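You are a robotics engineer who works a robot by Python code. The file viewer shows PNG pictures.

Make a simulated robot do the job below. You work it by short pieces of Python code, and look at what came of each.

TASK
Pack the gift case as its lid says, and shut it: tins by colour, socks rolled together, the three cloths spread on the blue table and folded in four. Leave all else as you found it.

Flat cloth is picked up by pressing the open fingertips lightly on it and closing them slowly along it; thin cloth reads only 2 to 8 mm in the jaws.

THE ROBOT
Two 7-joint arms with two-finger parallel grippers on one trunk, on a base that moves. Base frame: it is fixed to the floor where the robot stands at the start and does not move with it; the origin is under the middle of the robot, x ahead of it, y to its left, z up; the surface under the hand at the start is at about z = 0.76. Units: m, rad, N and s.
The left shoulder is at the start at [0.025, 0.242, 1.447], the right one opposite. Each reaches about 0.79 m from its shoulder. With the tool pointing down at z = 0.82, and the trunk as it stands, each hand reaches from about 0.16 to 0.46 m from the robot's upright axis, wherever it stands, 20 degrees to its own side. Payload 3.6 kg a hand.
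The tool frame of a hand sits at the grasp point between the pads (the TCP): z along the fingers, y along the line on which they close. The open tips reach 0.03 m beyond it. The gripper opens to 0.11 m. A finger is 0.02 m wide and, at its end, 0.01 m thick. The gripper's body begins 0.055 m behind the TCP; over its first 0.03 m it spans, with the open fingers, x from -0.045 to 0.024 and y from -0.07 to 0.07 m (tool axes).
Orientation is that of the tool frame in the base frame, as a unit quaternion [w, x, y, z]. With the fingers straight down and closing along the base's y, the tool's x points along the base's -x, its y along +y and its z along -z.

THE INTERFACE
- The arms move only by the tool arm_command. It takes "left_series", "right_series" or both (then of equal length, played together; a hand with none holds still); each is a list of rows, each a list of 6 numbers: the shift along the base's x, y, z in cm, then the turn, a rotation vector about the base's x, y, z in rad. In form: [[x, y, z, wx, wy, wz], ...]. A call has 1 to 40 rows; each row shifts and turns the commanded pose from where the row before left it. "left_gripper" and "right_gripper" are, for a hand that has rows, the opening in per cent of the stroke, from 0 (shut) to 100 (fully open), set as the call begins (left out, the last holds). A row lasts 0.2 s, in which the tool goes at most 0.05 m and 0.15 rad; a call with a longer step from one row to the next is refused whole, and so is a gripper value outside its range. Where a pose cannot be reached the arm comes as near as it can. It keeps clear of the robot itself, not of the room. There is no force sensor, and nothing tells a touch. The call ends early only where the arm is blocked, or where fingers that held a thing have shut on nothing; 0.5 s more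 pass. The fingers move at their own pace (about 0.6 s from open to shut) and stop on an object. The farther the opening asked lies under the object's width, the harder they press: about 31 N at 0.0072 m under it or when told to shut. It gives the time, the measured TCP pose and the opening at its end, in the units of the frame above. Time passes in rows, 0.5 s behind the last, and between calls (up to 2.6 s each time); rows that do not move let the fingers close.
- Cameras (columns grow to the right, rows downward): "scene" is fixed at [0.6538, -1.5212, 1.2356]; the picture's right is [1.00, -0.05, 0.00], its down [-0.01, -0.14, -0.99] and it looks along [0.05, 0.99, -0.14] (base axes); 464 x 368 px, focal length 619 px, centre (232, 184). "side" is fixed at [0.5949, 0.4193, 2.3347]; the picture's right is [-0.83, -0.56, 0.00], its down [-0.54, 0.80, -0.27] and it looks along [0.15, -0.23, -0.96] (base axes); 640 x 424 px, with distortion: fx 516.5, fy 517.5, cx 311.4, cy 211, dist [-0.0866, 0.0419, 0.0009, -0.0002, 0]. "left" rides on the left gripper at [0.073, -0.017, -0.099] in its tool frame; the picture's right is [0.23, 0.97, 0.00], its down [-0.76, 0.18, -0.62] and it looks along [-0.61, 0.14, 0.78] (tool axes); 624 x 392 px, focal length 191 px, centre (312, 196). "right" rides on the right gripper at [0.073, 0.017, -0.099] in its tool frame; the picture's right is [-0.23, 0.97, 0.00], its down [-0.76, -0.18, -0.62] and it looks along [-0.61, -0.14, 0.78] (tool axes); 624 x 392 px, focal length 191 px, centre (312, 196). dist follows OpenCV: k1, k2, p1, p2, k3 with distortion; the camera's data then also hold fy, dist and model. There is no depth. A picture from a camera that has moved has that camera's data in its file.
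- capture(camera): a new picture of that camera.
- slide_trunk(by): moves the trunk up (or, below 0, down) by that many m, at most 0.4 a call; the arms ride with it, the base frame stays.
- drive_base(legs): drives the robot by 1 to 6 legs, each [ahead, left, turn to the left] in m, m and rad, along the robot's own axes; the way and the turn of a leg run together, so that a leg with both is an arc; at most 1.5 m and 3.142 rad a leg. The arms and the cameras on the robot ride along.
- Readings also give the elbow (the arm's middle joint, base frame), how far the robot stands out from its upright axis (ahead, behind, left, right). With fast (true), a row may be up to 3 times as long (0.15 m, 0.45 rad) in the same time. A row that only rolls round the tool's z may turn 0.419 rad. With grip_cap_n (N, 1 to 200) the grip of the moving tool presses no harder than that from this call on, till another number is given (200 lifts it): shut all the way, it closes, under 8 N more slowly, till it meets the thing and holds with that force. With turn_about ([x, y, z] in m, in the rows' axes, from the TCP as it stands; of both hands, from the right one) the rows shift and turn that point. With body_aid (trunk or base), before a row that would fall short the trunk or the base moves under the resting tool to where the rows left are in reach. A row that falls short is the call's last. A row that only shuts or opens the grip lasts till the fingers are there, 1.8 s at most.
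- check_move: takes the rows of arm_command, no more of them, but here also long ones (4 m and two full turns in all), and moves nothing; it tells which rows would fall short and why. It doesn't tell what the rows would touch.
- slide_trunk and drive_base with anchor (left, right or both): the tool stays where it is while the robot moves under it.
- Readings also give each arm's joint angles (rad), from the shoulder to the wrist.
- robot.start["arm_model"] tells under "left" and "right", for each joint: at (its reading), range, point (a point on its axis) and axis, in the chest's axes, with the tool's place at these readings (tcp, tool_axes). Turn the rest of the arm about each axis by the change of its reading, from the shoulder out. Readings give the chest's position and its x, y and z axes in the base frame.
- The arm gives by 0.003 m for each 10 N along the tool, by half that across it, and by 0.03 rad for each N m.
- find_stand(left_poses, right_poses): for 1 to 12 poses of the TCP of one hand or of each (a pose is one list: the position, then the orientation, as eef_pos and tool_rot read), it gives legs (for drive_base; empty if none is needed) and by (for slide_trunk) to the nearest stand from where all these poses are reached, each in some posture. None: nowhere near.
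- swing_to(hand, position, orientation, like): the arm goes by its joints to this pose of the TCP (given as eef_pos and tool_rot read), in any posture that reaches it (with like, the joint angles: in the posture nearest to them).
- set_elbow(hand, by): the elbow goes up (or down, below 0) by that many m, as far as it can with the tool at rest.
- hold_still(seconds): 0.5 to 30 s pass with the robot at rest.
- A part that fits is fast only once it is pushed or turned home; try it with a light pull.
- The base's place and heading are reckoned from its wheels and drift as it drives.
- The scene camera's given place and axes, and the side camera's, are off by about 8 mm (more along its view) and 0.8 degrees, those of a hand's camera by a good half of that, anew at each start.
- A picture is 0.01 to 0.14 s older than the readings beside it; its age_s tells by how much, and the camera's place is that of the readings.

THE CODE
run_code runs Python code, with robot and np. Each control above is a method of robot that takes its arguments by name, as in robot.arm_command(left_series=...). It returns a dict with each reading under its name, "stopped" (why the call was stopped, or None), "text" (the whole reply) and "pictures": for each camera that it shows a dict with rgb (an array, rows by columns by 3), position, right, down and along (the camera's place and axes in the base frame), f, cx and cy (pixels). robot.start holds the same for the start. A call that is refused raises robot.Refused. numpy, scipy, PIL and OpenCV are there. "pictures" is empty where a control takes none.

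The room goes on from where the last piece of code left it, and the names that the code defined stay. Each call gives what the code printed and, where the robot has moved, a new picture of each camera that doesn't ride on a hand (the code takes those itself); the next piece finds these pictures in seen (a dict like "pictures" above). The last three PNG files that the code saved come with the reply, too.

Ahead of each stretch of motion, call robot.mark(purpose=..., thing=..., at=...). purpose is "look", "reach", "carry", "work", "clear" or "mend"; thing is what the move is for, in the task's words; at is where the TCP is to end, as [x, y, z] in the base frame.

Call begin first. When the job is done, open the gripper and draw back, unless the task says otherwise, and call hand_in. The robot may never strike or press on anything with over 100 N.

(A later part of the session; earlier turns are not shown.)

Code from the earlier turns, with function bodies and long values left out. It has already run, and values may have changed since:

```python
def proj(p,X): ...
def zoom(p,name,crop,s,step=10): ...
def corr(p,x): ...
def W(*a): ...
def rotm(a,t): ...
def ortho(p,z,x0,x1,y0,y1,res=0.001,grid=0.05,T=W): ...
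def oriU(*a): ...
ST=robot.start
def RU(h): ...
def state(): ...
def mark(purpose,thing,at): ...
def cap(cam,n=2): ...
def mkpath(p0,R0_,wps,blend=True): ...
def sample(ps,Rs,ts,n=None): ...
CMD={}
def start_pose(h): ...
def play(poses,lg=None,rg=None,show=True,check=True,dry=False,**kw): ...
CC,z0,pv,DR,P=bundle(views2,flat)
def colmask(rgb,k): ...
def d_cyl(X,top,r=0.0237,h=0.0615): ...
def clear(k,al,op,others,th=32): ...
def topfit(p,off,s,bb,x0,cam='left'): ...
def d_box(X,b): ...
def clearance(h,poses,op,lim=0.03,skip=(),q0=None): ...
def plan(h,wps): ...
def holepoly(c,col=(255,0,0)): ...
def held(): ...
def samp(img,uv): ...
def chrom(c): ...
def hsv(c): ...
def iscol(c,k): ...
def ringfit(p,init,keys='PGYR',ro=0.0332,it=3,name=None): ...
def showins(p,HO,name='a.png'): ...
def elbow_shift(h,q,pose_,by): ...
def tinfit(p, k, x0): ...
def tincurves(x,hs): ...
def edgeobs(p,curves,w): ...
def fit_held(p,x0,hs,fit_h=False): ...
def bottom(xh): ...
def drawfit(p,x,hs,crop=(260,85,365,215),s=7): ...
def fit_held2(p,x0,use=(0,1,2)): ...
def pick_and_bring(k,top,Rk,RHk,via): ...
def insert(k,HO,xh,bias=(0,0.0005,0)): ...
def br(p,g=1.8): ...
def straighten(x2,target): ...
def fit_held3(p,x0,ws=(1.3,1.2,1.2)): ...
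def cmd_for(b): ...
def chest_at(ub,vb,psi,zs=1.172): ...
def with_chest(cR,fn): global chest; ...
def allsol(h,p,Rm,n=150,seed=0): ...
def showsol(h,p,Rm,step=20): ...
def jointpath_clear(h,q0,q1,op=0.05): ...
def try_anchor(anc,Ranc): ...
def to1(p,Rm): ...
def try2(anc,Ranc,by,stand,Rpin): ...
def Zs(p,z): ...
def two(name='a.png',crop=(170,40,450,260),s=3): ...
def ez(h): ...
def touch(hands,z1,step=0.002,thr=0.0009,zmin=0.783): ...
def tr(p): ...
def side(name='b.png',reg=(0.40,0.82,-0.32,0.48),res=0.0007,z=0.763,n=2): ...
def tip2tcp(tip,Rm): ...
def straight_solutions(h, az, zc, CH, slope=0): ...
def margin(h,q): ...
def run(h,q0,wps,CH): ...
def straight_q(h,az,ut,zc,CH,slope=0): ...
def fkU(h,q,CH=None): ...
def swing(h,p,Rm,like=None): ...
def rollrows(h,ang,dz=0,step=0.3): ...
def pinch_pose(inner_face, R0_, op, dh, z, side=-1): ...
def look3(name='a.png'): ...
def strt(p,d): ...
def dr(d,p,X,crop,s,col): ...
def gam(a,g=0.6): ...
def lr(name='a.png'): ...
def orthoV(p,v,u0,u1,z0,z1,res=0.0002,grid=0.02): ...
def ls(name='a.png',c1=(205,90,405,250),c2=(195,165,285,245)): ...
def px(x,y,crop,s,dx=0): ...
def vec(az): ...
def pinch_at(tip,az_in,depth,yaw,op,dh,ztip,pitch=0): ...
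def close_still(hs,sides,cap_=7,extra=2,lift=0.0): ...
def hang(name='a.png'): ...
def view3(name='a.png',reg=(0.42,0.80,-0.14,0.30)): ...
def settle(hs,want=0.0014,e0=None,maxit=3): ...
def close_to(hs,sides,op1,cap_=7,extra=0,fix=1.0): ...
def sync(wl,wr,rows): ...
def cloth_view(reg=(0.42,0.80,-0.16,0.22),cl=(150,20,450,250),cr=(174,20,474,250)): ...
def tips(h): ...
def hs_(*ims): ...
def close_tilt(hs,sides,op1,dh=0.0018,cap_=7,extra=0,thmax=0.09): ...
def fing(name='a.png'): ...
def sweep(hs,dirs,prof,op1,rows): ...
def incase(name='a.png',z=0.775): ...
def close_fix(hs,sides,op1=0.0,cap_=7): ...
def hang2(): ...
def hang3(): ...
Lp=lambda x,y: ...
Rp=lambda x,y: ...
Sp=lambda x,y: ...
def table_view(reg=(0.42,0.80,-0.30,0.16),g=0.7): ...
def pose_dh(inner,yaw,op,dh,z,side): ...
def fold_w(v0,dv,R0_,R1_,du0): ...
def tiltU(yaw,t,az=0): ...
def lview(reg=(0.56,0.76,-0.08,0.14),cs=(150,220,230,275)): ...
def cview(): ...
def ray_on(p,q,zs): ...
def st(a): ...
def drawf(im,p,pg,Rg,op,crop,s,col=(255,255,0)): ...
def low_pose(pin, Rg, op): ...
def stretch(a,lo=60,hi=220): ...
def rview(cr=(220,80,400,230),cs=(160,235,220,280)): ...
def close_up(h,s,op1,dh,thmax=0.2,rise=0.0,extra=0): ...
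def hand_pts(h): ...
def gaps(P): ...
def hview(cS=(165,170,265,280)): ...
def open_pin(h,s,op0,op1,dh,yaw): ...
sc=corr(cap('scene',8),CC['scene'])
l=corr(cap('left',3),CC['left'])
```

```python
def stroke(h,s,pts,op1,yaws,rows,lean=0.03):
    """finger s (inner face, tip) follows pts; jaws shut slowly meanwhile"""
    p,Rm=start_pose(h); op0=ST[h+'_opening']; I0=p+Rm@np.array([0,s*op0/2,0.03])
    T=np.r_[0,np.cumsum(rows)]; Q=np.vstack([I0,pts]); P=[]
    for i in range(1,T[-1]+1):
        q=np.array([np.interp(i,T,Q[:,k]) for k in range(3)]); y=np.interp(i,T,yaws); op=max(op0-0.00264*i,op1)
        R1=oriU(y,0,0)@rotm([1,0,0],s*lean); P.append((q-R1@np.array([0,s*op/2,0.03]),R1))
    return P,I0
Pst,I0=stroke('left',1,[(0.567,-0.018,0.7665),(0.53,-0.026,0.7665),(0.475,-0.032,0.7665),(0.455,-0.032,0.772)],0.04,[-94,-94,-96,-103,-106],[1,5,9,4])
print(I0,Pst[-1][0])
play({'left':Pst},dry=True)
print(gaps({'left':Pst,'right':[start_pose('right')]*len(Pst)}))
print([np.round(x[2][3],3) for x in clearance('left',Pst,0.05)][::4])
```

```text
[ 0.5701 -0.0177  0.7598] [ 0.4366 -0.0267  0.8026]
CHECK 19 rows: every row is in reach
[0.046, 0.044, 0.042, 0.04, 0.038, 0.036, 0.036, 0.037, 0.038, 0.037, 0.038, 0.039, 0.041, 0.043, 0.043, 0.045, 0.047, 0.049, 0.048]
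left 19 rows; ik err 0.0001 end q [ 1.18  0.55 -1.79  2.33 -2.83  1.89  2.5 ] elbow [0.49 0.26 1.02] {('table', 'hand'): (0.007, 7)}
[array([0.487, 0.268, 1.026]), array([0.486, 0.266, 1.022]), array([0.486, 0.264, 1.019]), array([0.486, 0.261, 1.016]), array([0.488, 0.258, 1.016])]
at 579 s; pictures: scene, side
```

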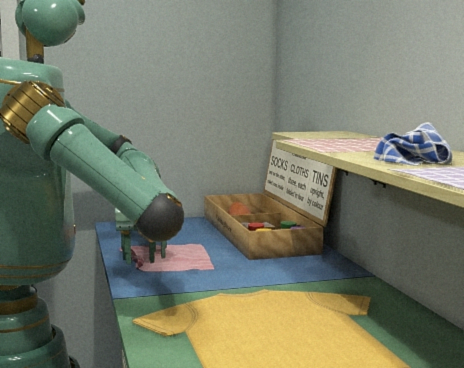

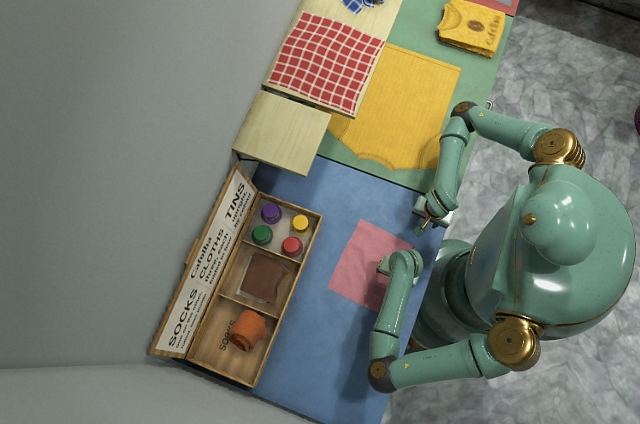

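```python
mark('work','pink cloth',Pst[-1][0])
play({'left':Pst},lg=0.04,check=False,grip_cap_n=7)
l,sc,sd=lview(reg=(0.41,0.63,-0.15,0.12),cs=(115,225,205,285))
```

```text
left err mm [-3.1  2.1  0.9] rot [ 0.001 -0.005  0.003]
t 583.2 base [ 0.1876 -0.1346] 2.0 chest [ 0.2474 -0.1316  1.1715] out [0.39, 0.31, 0.44, 0.43]
  left [ 0.4335 -0.0246  0.8035] z [-0.02  0.01 -1.  ] y [ 0.96 -0.27 -0.03] open 0.0393 elbow [0.49 0.26 1.02] q [ 1.19  0.55 -1.8   2.35 -2.84  1.89  2.52]
  right [ 0.493  -0.2026  0.8354] z [-0.01  0.01 -1.  ] y [ 1.   -0.07 -0.01] open 0.0435 elbow [ 0.49 -0.49  0.98] q [ 0.99  0.5  -1.39  2.26  1.74 -2.25 -2.18]
at 583 s; pictures: scene, side, c.png, b.png
```

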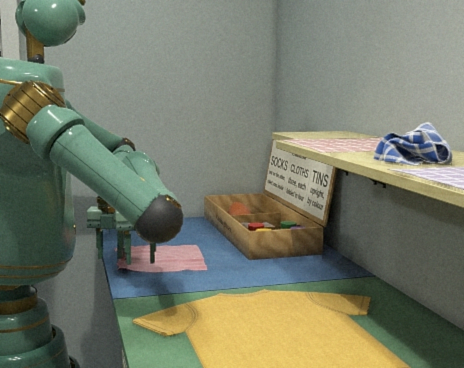

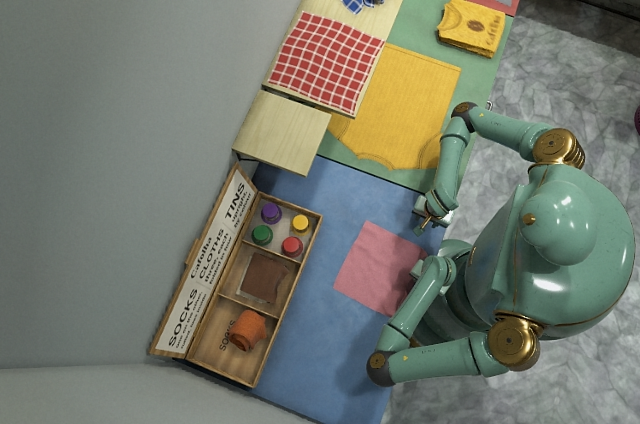

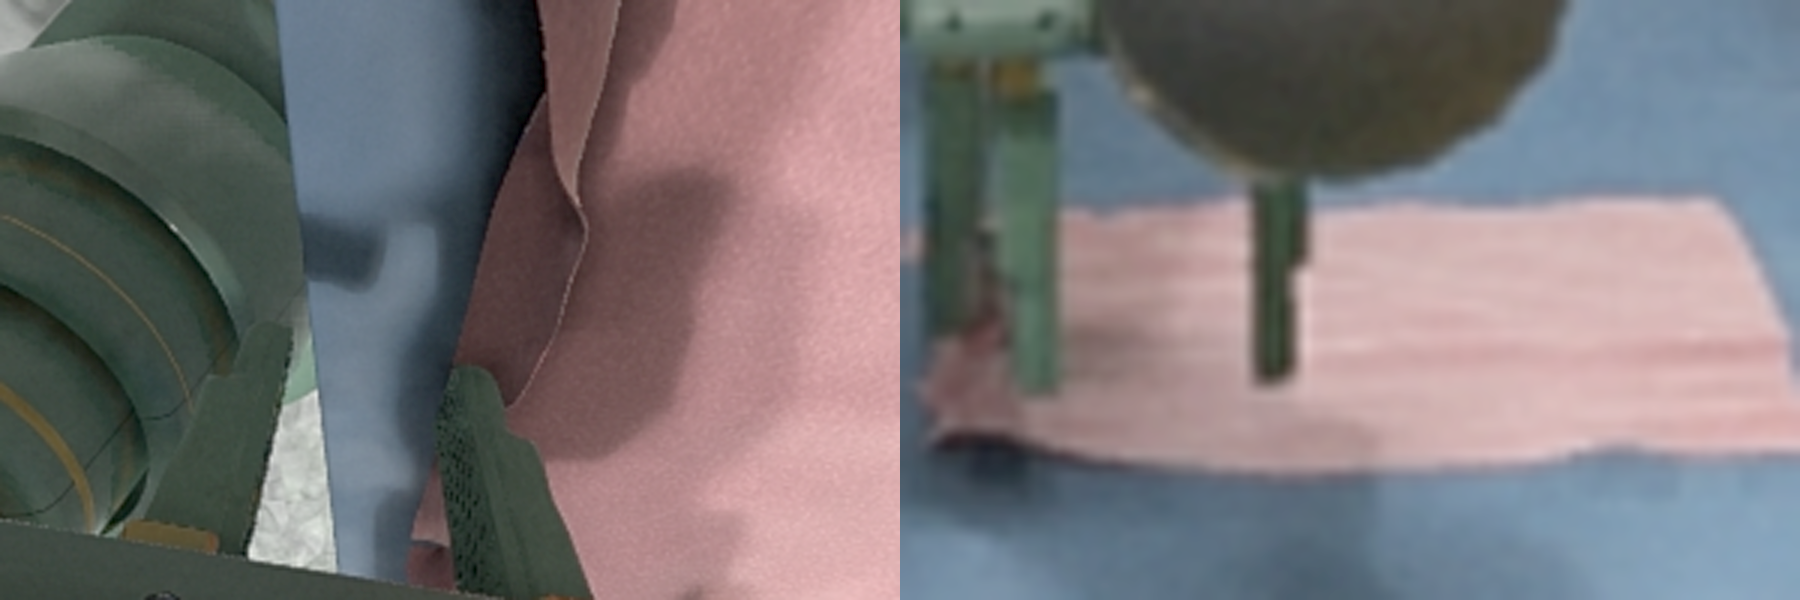

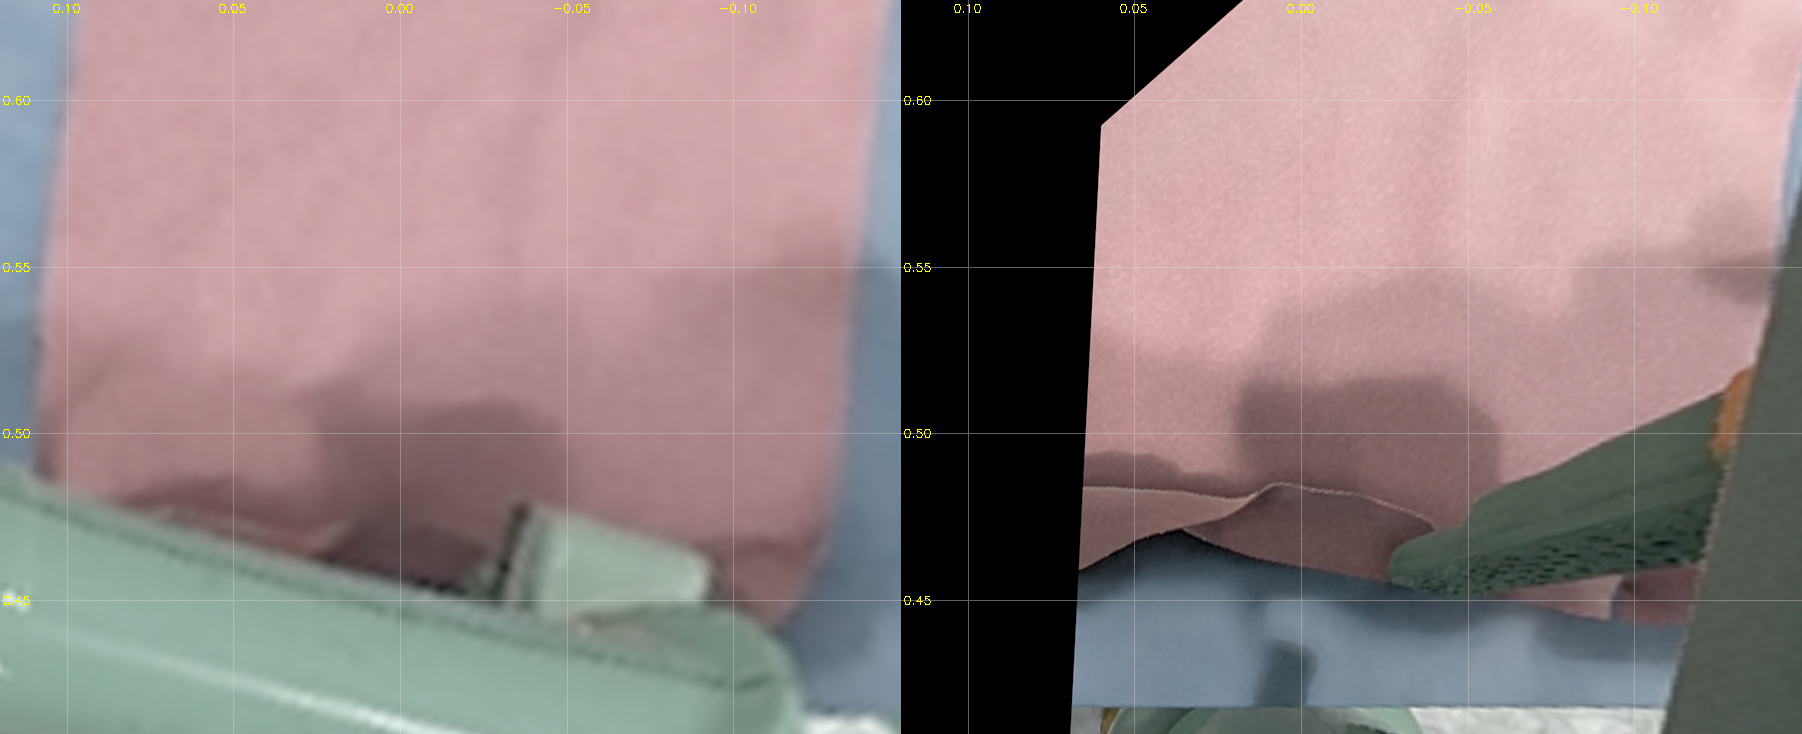

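```python
l=corr(cap('left',4),CC['left']); r_=corr(cap('right',4),CC['right']); sc=corr(cap('scene',8),CC['scene']); sd=corr(cap('side',6),CC['side'])
hs_(gam(zoom(l,None,(280,0,480,250),4),0.6),gam(zoom(sc,None,(105,230,165,285),18),0.6)).save('a.png')
hs_(gam(ortho(sd,0.762,0.40,0.72,-0.18,0.14,res=0.0004),0.6),gam(zoom(r_,None,(150,0,450,200),4),0.6)).save('b.png')
```

```text
at 583 s; pictures: a.png, b.png
```

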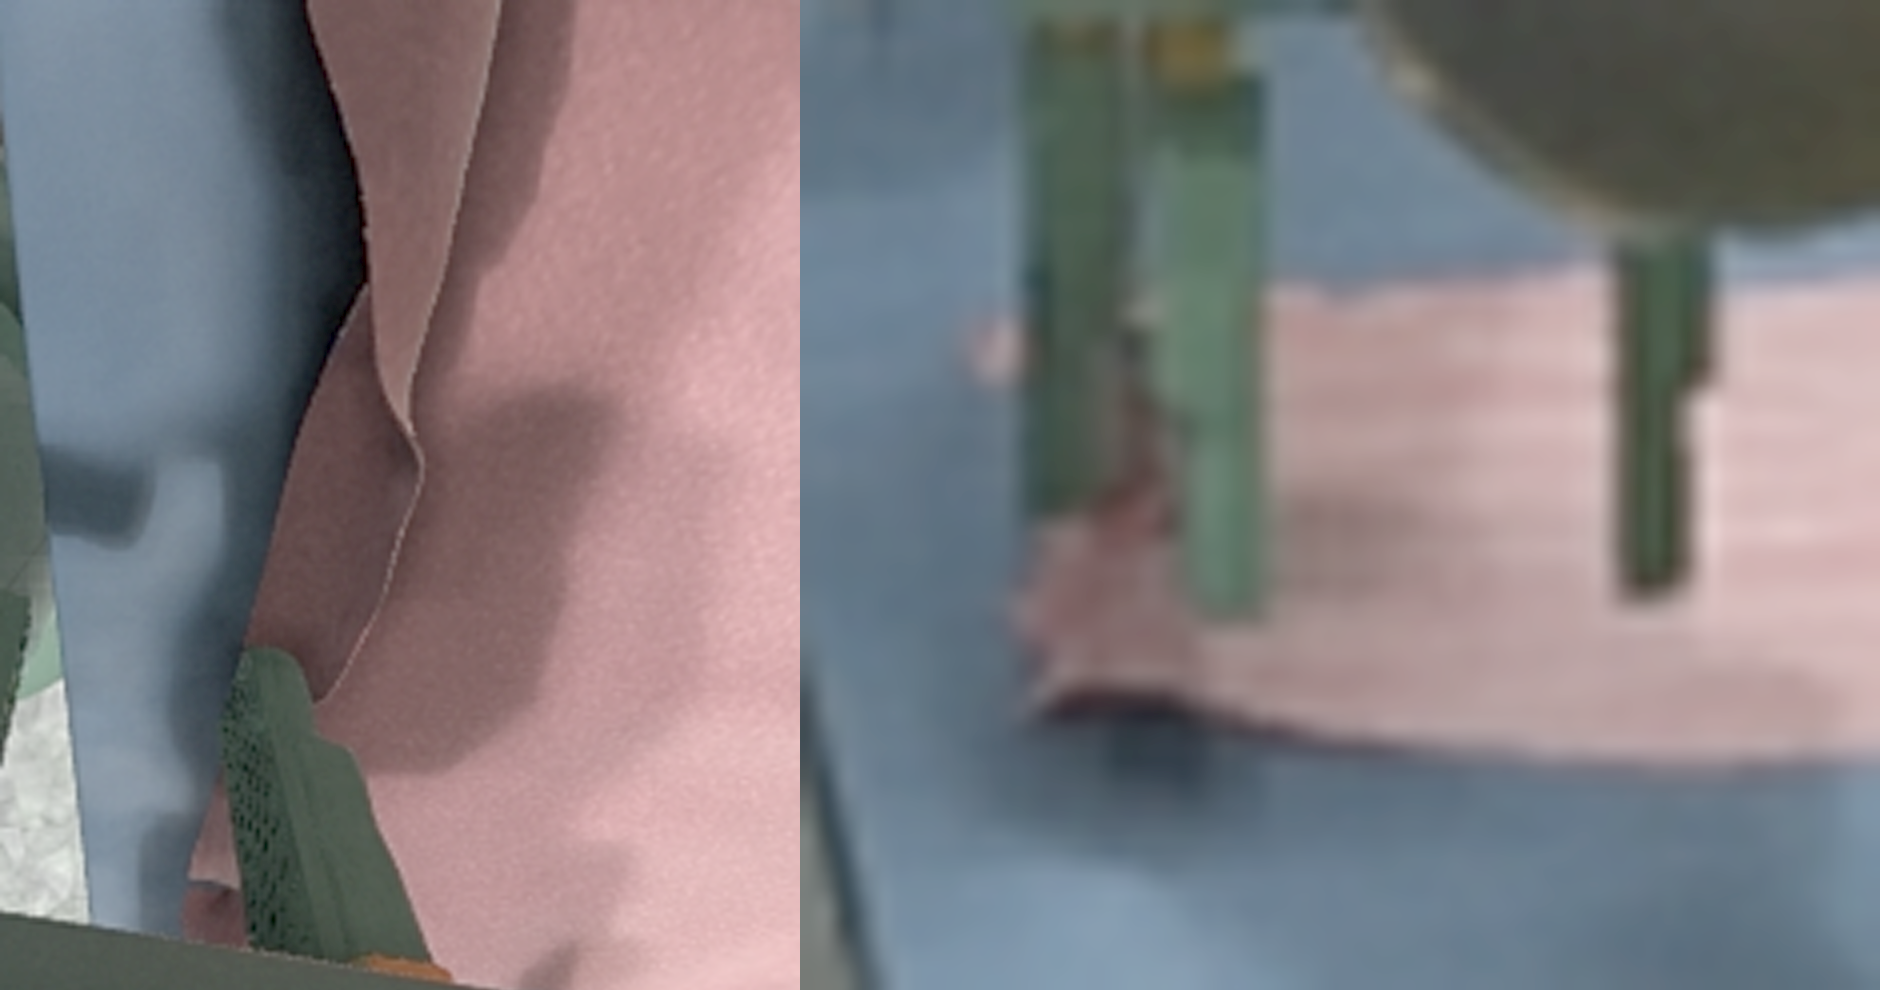

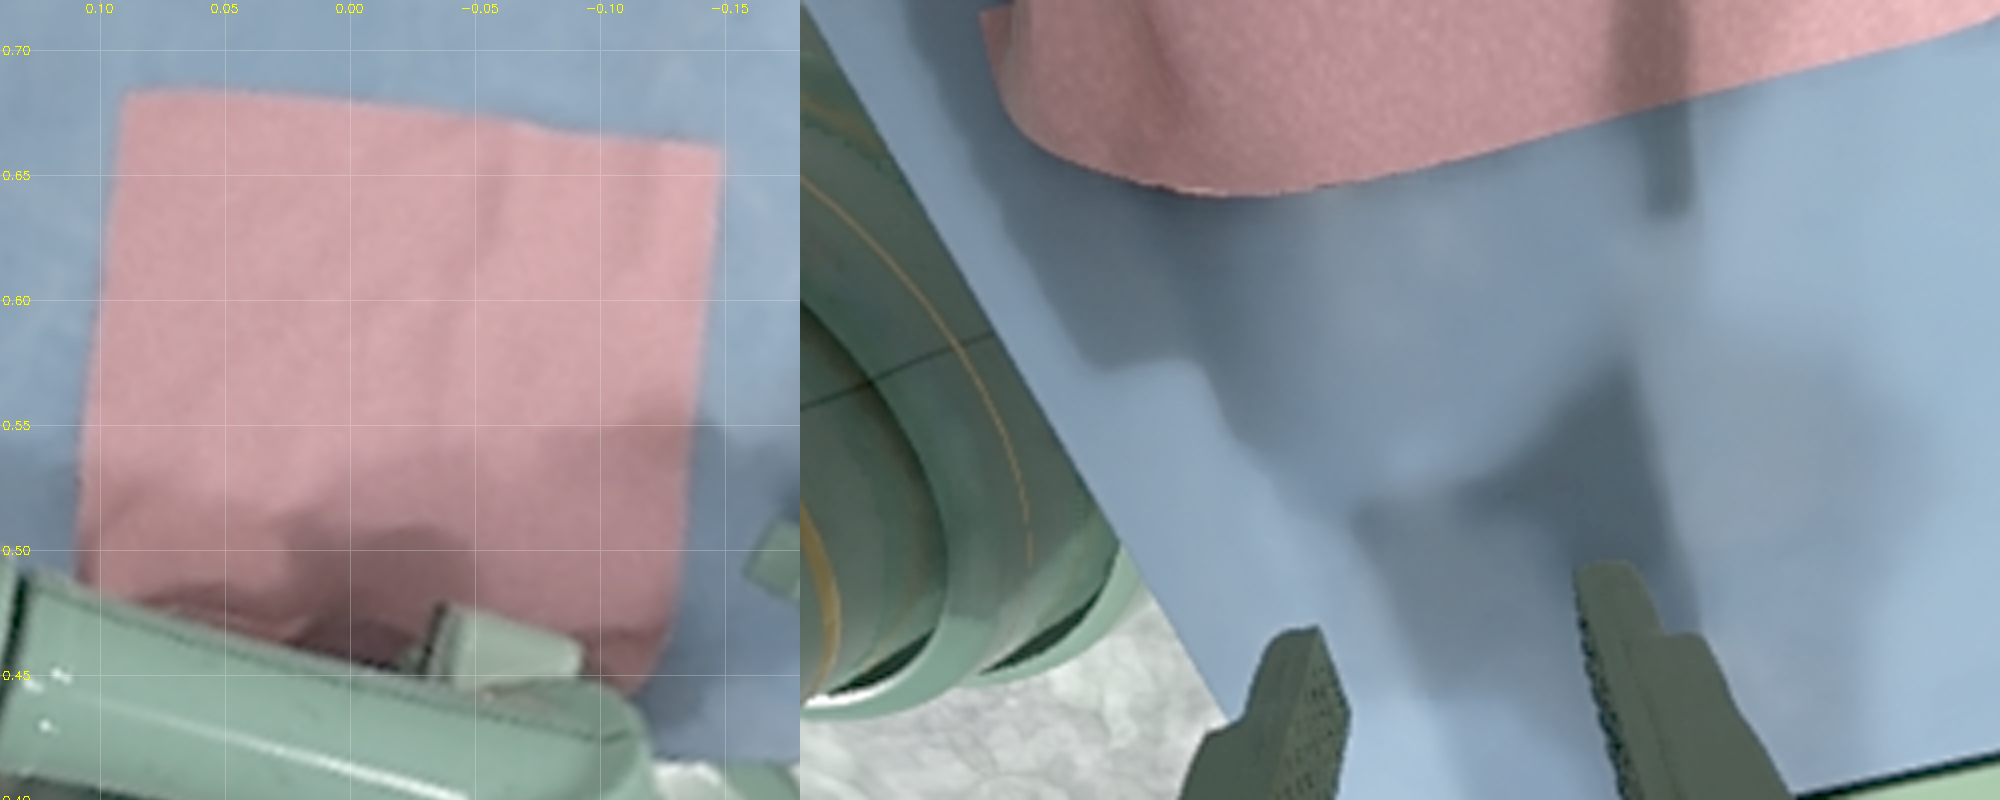

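```python
mark('clear','pink cloth',[0.47,-0.015,0.85])
P={'left':sample(*mkpath(*start_pose('left'),[([0.44,-0.025,0.825],oriU(-104,0,0),0.02),([0.47,-0.015,0.85],oriU(-98,0,0),0.025)]))}
print(gaps({'left':P['left'],'right':[start_pose('right')]*len(P['left'])}))
play(P,lg=0.075)
l=corr(cap('left',4),CC['left']); r_=corr(cap('right',4),CC['right']); sc=corr(cap('scene',8),CC['scene'])
hs_(gam(zoom(l,None,(230,0,430,260),4),0.6),gam(zoom(sc,None,(105,230,165,285),18),0.6)).save('a.png')
hs_(gam(ortho(l,0.768,0.41,0.54,-0.16,0.12,res=0.00016),0.6)).save('b.png')
```

```text
[0.045, 0.051, 0.048]
left err mm [-2.7  1.8  1.1] rot [-0.002 -0.004  0.002]
t 584.4 base [ 0.1876 -0.1346] 2.0 chest [ 0.2473 -0.1316  1.1715] out [0.39, 0.31, 0.46, 0.43]
  left [ 0.4673 -0.0132  0.8511] z [ 0. -0. -1.] y [ 0.99 -0.14  0.  ] open 0.0753 elbow [0.49 0.28 1.04] q [ 1.27  0.61 -1.66  2.4  -2.74  1.96  2.55]
  right [ 0.4929 -0.2027  0.8353] z [-0.01  0.01 -1.  ] y [ 1.   -0.07 -0.01] open 0.0435 elbow [ 0.49 -0.49  0.98] q [ 0.99  0.5  -1.39  2.26  1.74 -2.25 -2.18]
at 584 s; pictures: scene, side, a.png, b.png
```

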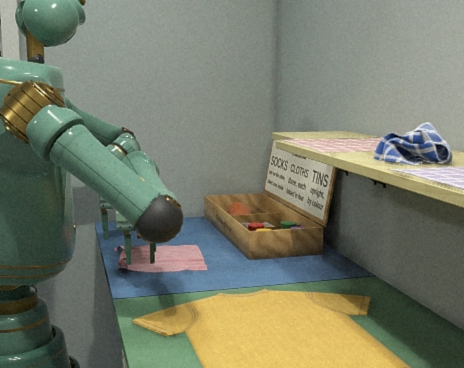

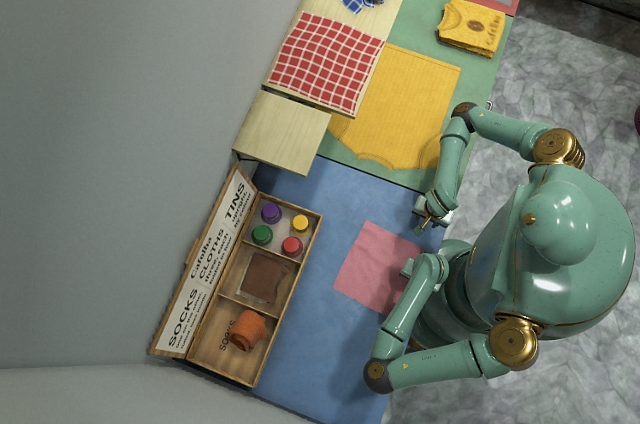

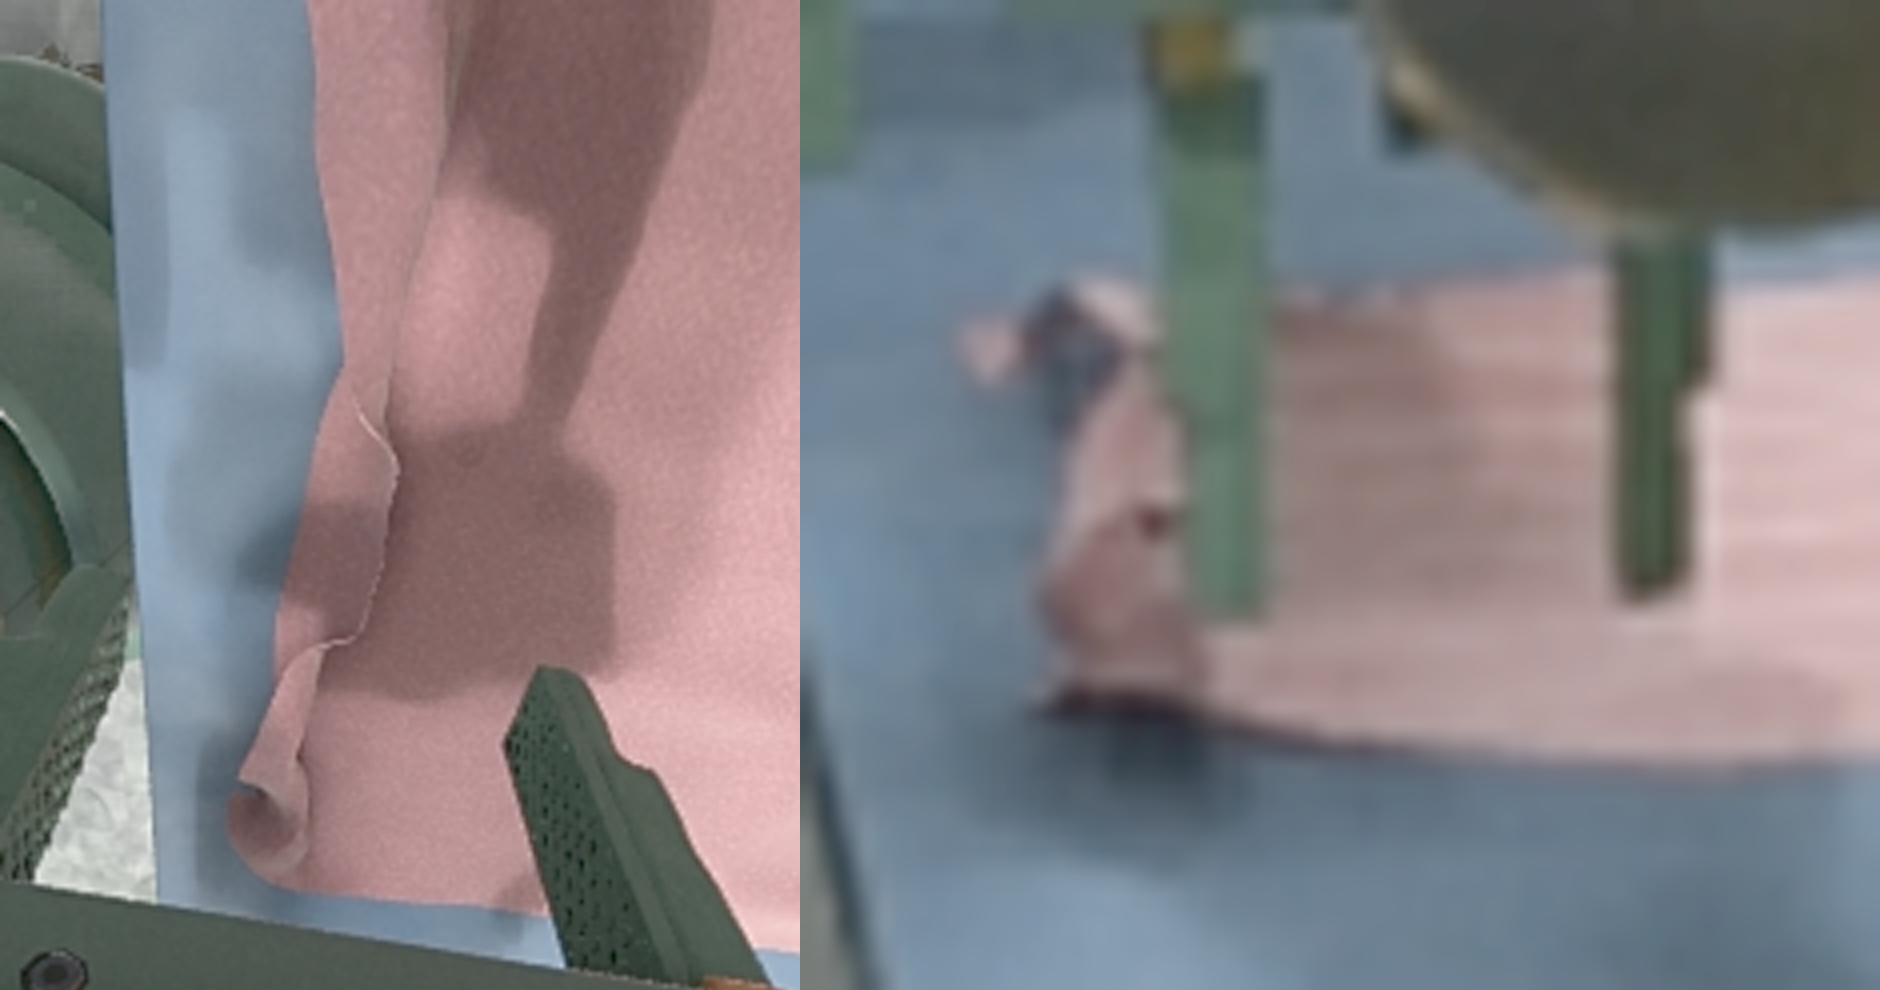

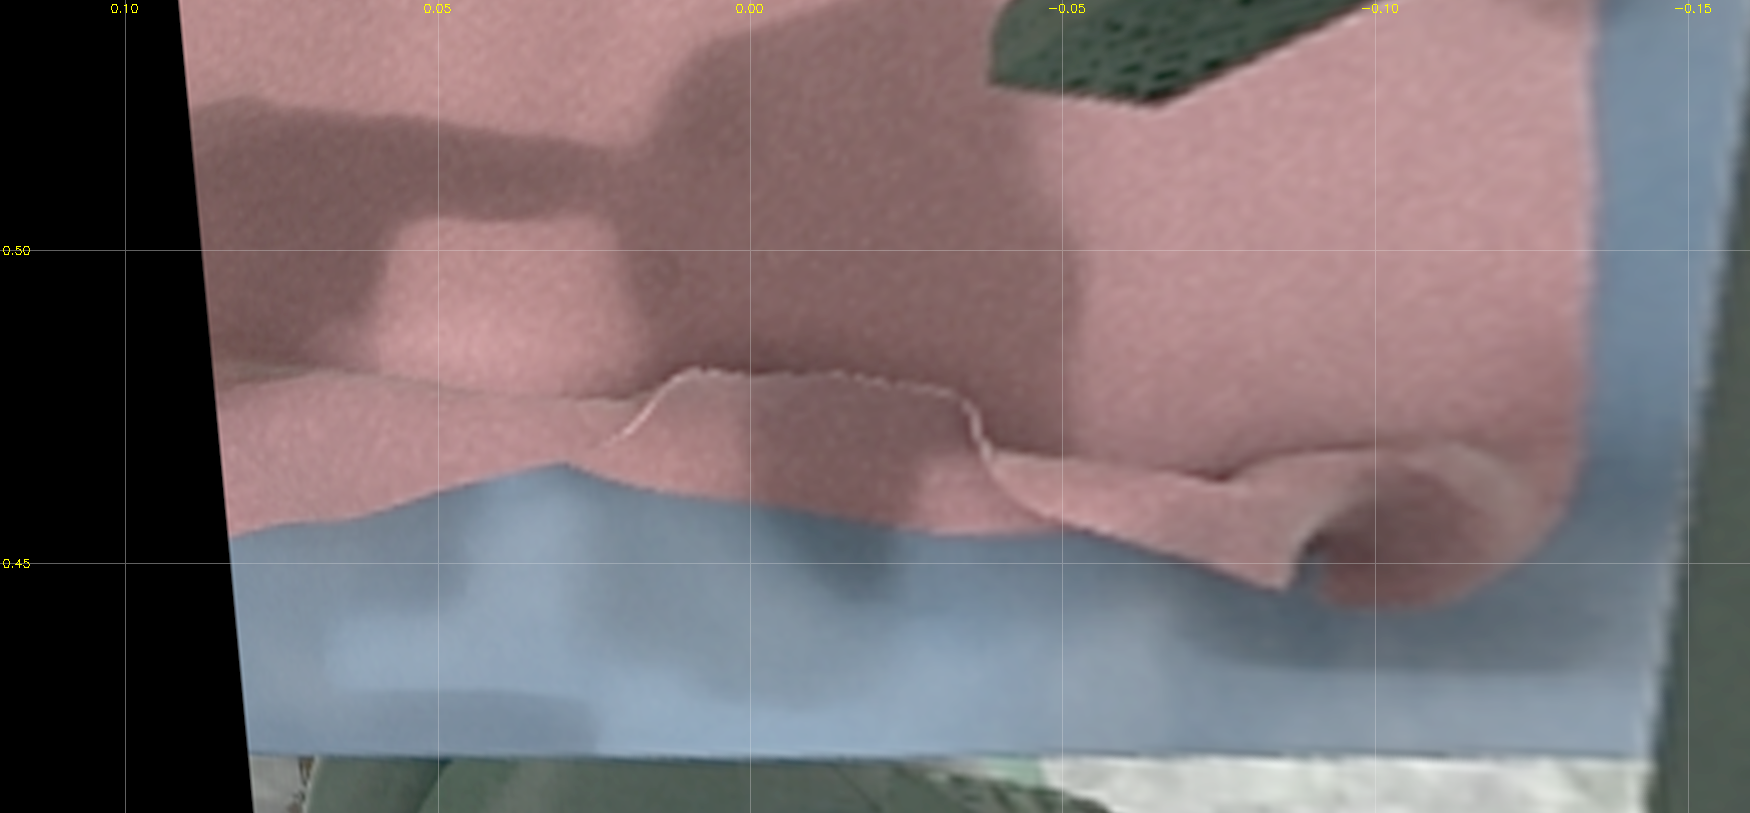

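```python
def press_pose(q,yaw,op,s,dh):
    """middle of fingertip s at q; the other tip dh higher"""
    R1=oriU(yaw,0,0)@rotm([1,0,0],s*dh/(op+0.01)); return np.array(q)-R1@np.array([0,s*(op/2+0.005),0.03]),R1
pl,Rl=press_pose((0.671,0.063,0.7605),-94,0.044,1,0.004)
pr,Rr=press_pose((0.647,-0.128,0.7595),265,0.044,1,0.004)
print(pl,pr,Rl[:,1],Rr[:,1])
wl=[([0.55,0.045,0.84],oriU(-95,0,0)),(pl+[-0.01,0,0.025],Rl),(pl+[0,0,0.008],Rl)]
wr=[([0.56,-0.175,0.835],oriU(266,0,0)),(pr+[-0.01,-0.004,0.025],Rr),(pr+[0,0,0.008],Rr)]
P=sync(wl,wr,[3,3,2]); print(gaps(P))
play(P,dry=True)
for h in P: clearance(h,P[h],0.044)
P2={h:P[h]+[(P[h][-1][0]+[0.02*k,0,0],P[h][-1][1]) for k in (1,2,3)] for h in P}
play(P2,dry=True)
```

```text
[0.6464 0.0647 0.7924] [ 0.6224 -0.1258  0.7914] [ 0.9948 -0.0696 -0.074 ] [ 0.9935 -0.0869 -0.074 ]
[0.055, 0.064, 0.074, 0.066, 0.059, 0.051, 0.049, 0.047]
CHECK 8 rows: every row is in reach
left 8 rows; ik err 0.0 end q [ 1.3   0.66 -1.55  1.69 -2.4   1.69  2.  ] elbow [0.49 0.29 1.06] {('table', 'hand'): (0.009, 7)}
right 8 rows; ik err 0.0 end q [ 1.01  0.17 -1.22  1.54  1.66 -2.14 -2.66] elbow [ 0.52 -0.39  0.97] {('table', 'hand'): (0.008, 7)}
CHECK 11 rows: every row is in reach
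at 584 s; pictures: scene, side
```

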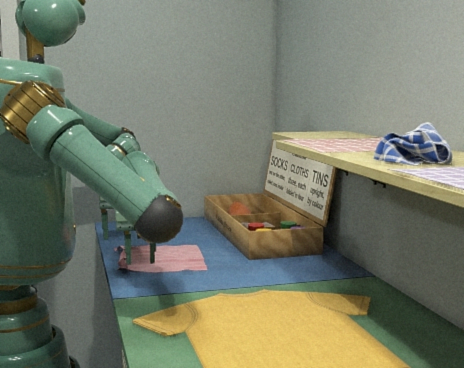

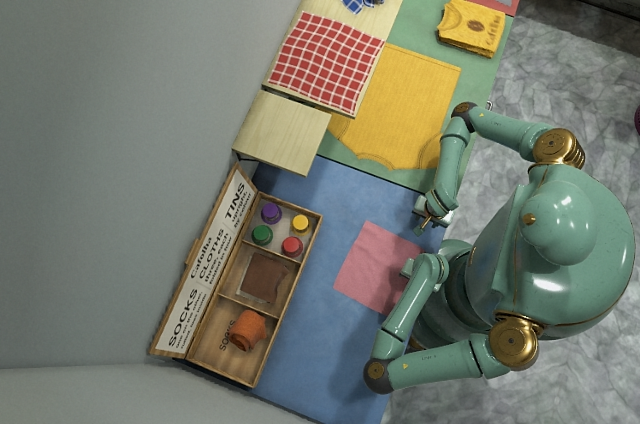

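```python
mark('reach','pink cloth',pl)
P=sync(wl+[(pl,Rl)],wr+[(pr,Rr)],[3,3,2,2])
play(P,lg=0.044,rg=0.044,grip_cap_n=20,check=False)
settle(['left','right'],want=0.0016,e0={'left':0.0008,'right':0.0})
l,r_,sd,sc=table_view(reg=(0.40,0.76,-0.20,0.16))
```

```text
left err mm [-2.3  1.7  2.7] rot [ 0.003 -0.008 -0.001]
right err mm [0.4 3.2 2. ] rot [0.004 0.001 0.002]
t 586.7 base [ 0.1876 -0.1346] 2.0 chest [ 0.2465 -0.1315  1.1718] out [0.53, 0.31, 0.48, 0.33]
  left [0.6441 0.0664 0.7951] z [-0.07  0.01 -1.  ] y [ 1.   -0.07 -0.07] open 0.045 elbow [0.49 0.29 1.06] q [ 1.29  0.67 -1.56  1.69 -2.41  1.68  2.01]
  right [ 0.6228 -0.1227  0.7934] z [-0.07  0.01 -1.  ] y [ 0.99 -0.08 -0.07] open 0.0432 elbow [ 0.51 -0.39  0.97] q [ 1.    0.16 -1.22  1.52  1.63 -2.11 -2.68]
give mm {'left': np.float64(1.9), 'right': np.float64(2.0)}
at 587 s; pictures: scene, side, b.png, a.png
```

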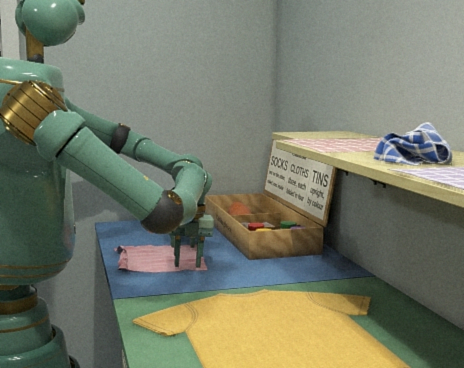

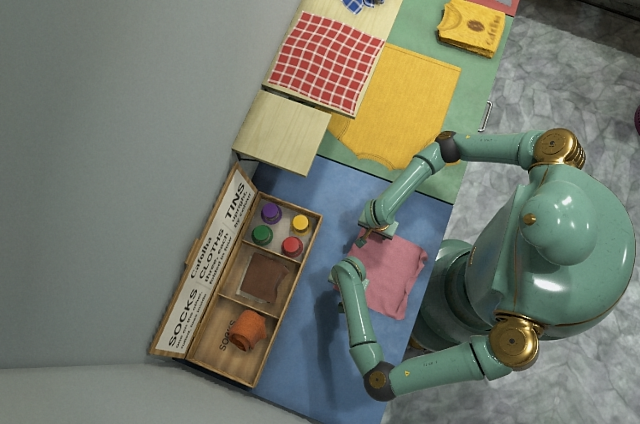

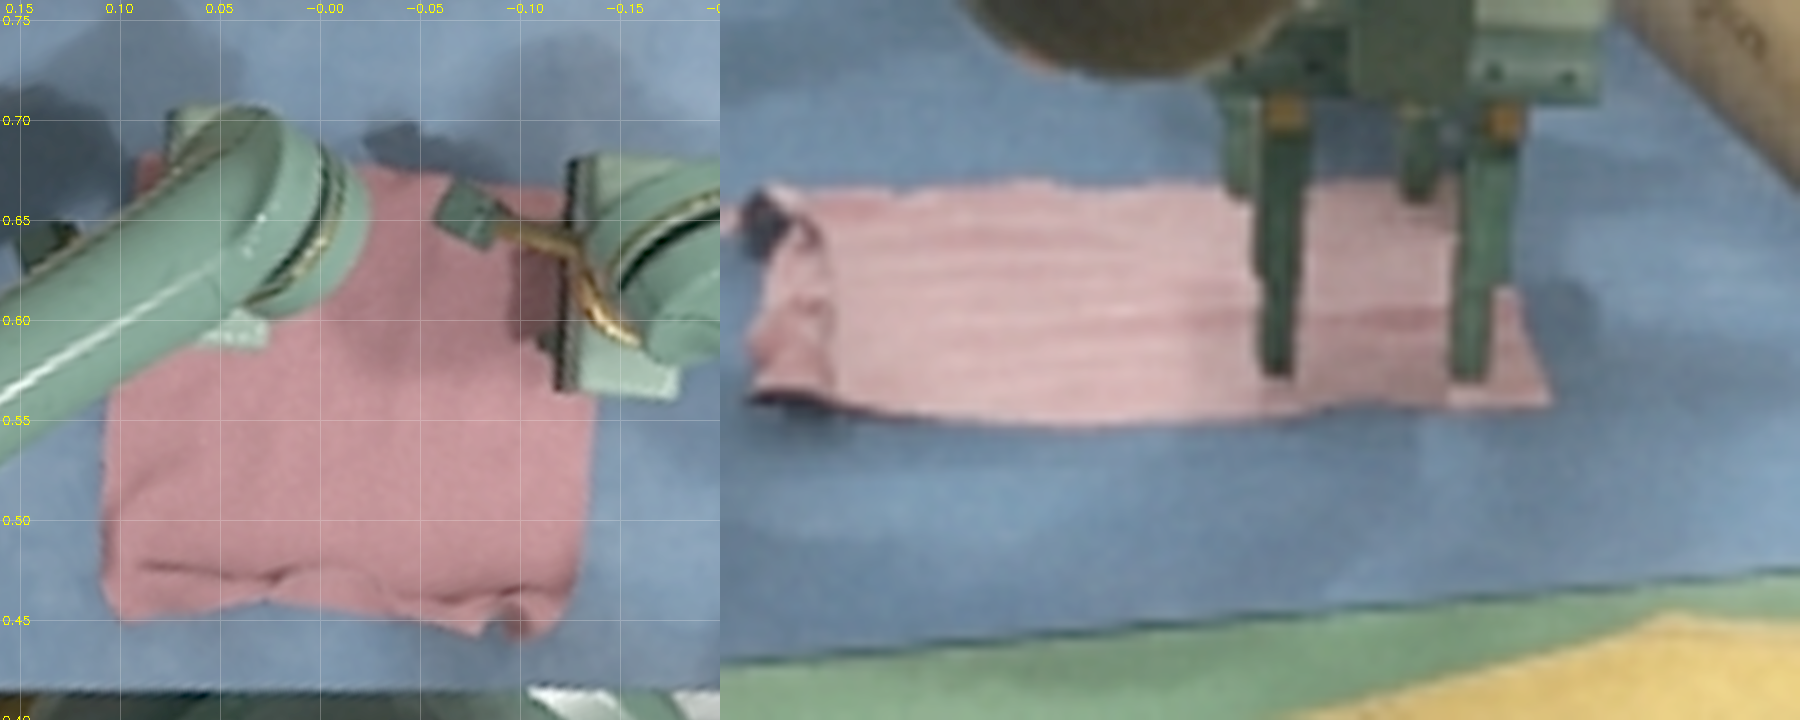

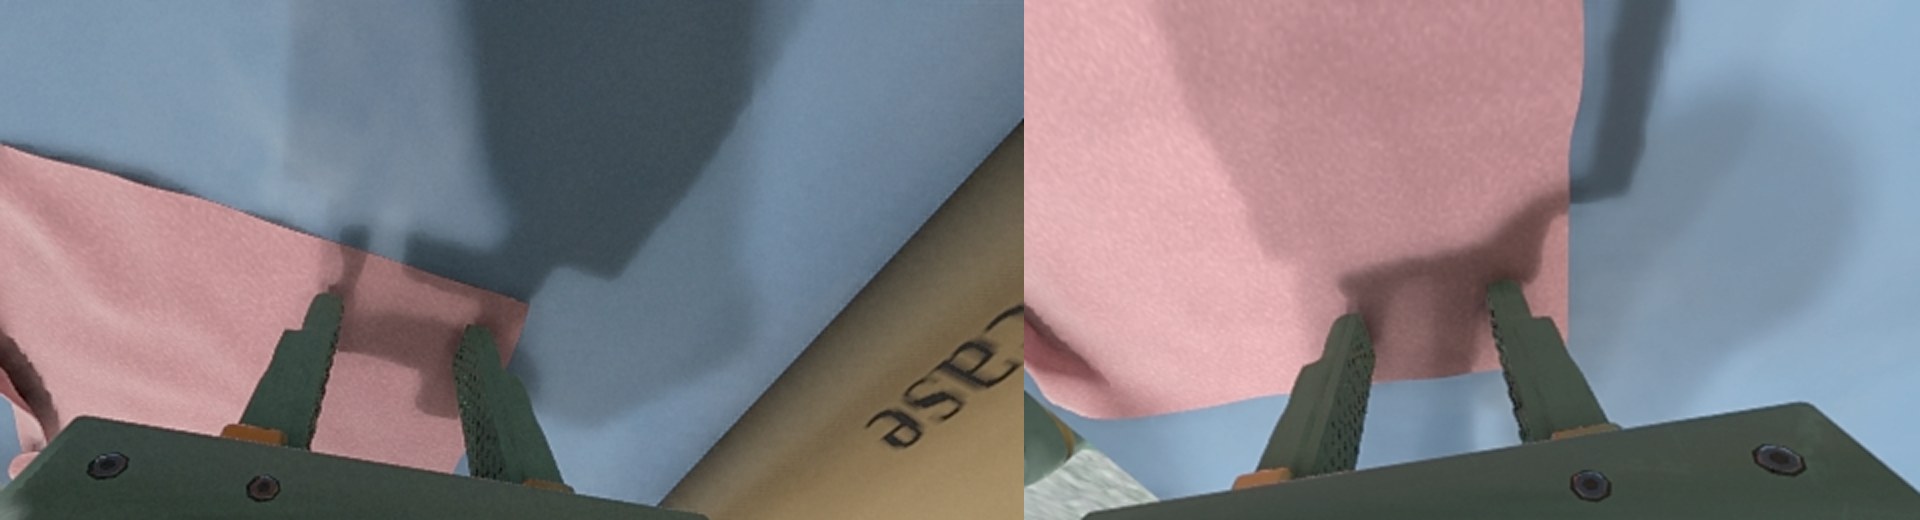

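```python
mark('work','pink cloth',pl+[0.02,0,0])
P=sync([(CMD['left'][0]+[0.019,-0.0005,0],None)],[(CMD['right'][0]+[0.023,-0.002,0],None)],[4])
play(P,check=False)
l,r_,sd,sc=table_view(reg=(0.40,0.76,-0.20,0.16))
```

```text
left err mm [-3.   1.7  2.6] rot [ 0.002 -0.011 -0.001]
right err mm [-0.7  3.   2. ] rot [ 0.005 -0.001  0.002]
t 587.9 base [ 0.1876 -0.1346] 2.0 chest [ 0.2466 -0.1315  1.1716] out [0.55, 0.31, 0.47, 0.33]
  left [0.6623 0.0659 0.795 ] z [-0.06  0.01 -1.  ] y [ 1.   -0.07 -0.06] open 0.045 elbow [0.5  0.28 1.06] q [ 1.3   0.63 -1.55  1.61 -2.39  1.67  1.96]
  right [ 0.6447 -0.1248  0.7934] z [-0.07  0.01 -1.  ] y [ 0.99 -0.08 -0.07] open 0.0432 elbow [ 0.52 -0.38  0.97] q [ 1.02  0.14 -1.19  1.43  1.62 -2.09 -2.76]
at 588 s; pictures: scene, side, b.png, a.png
```

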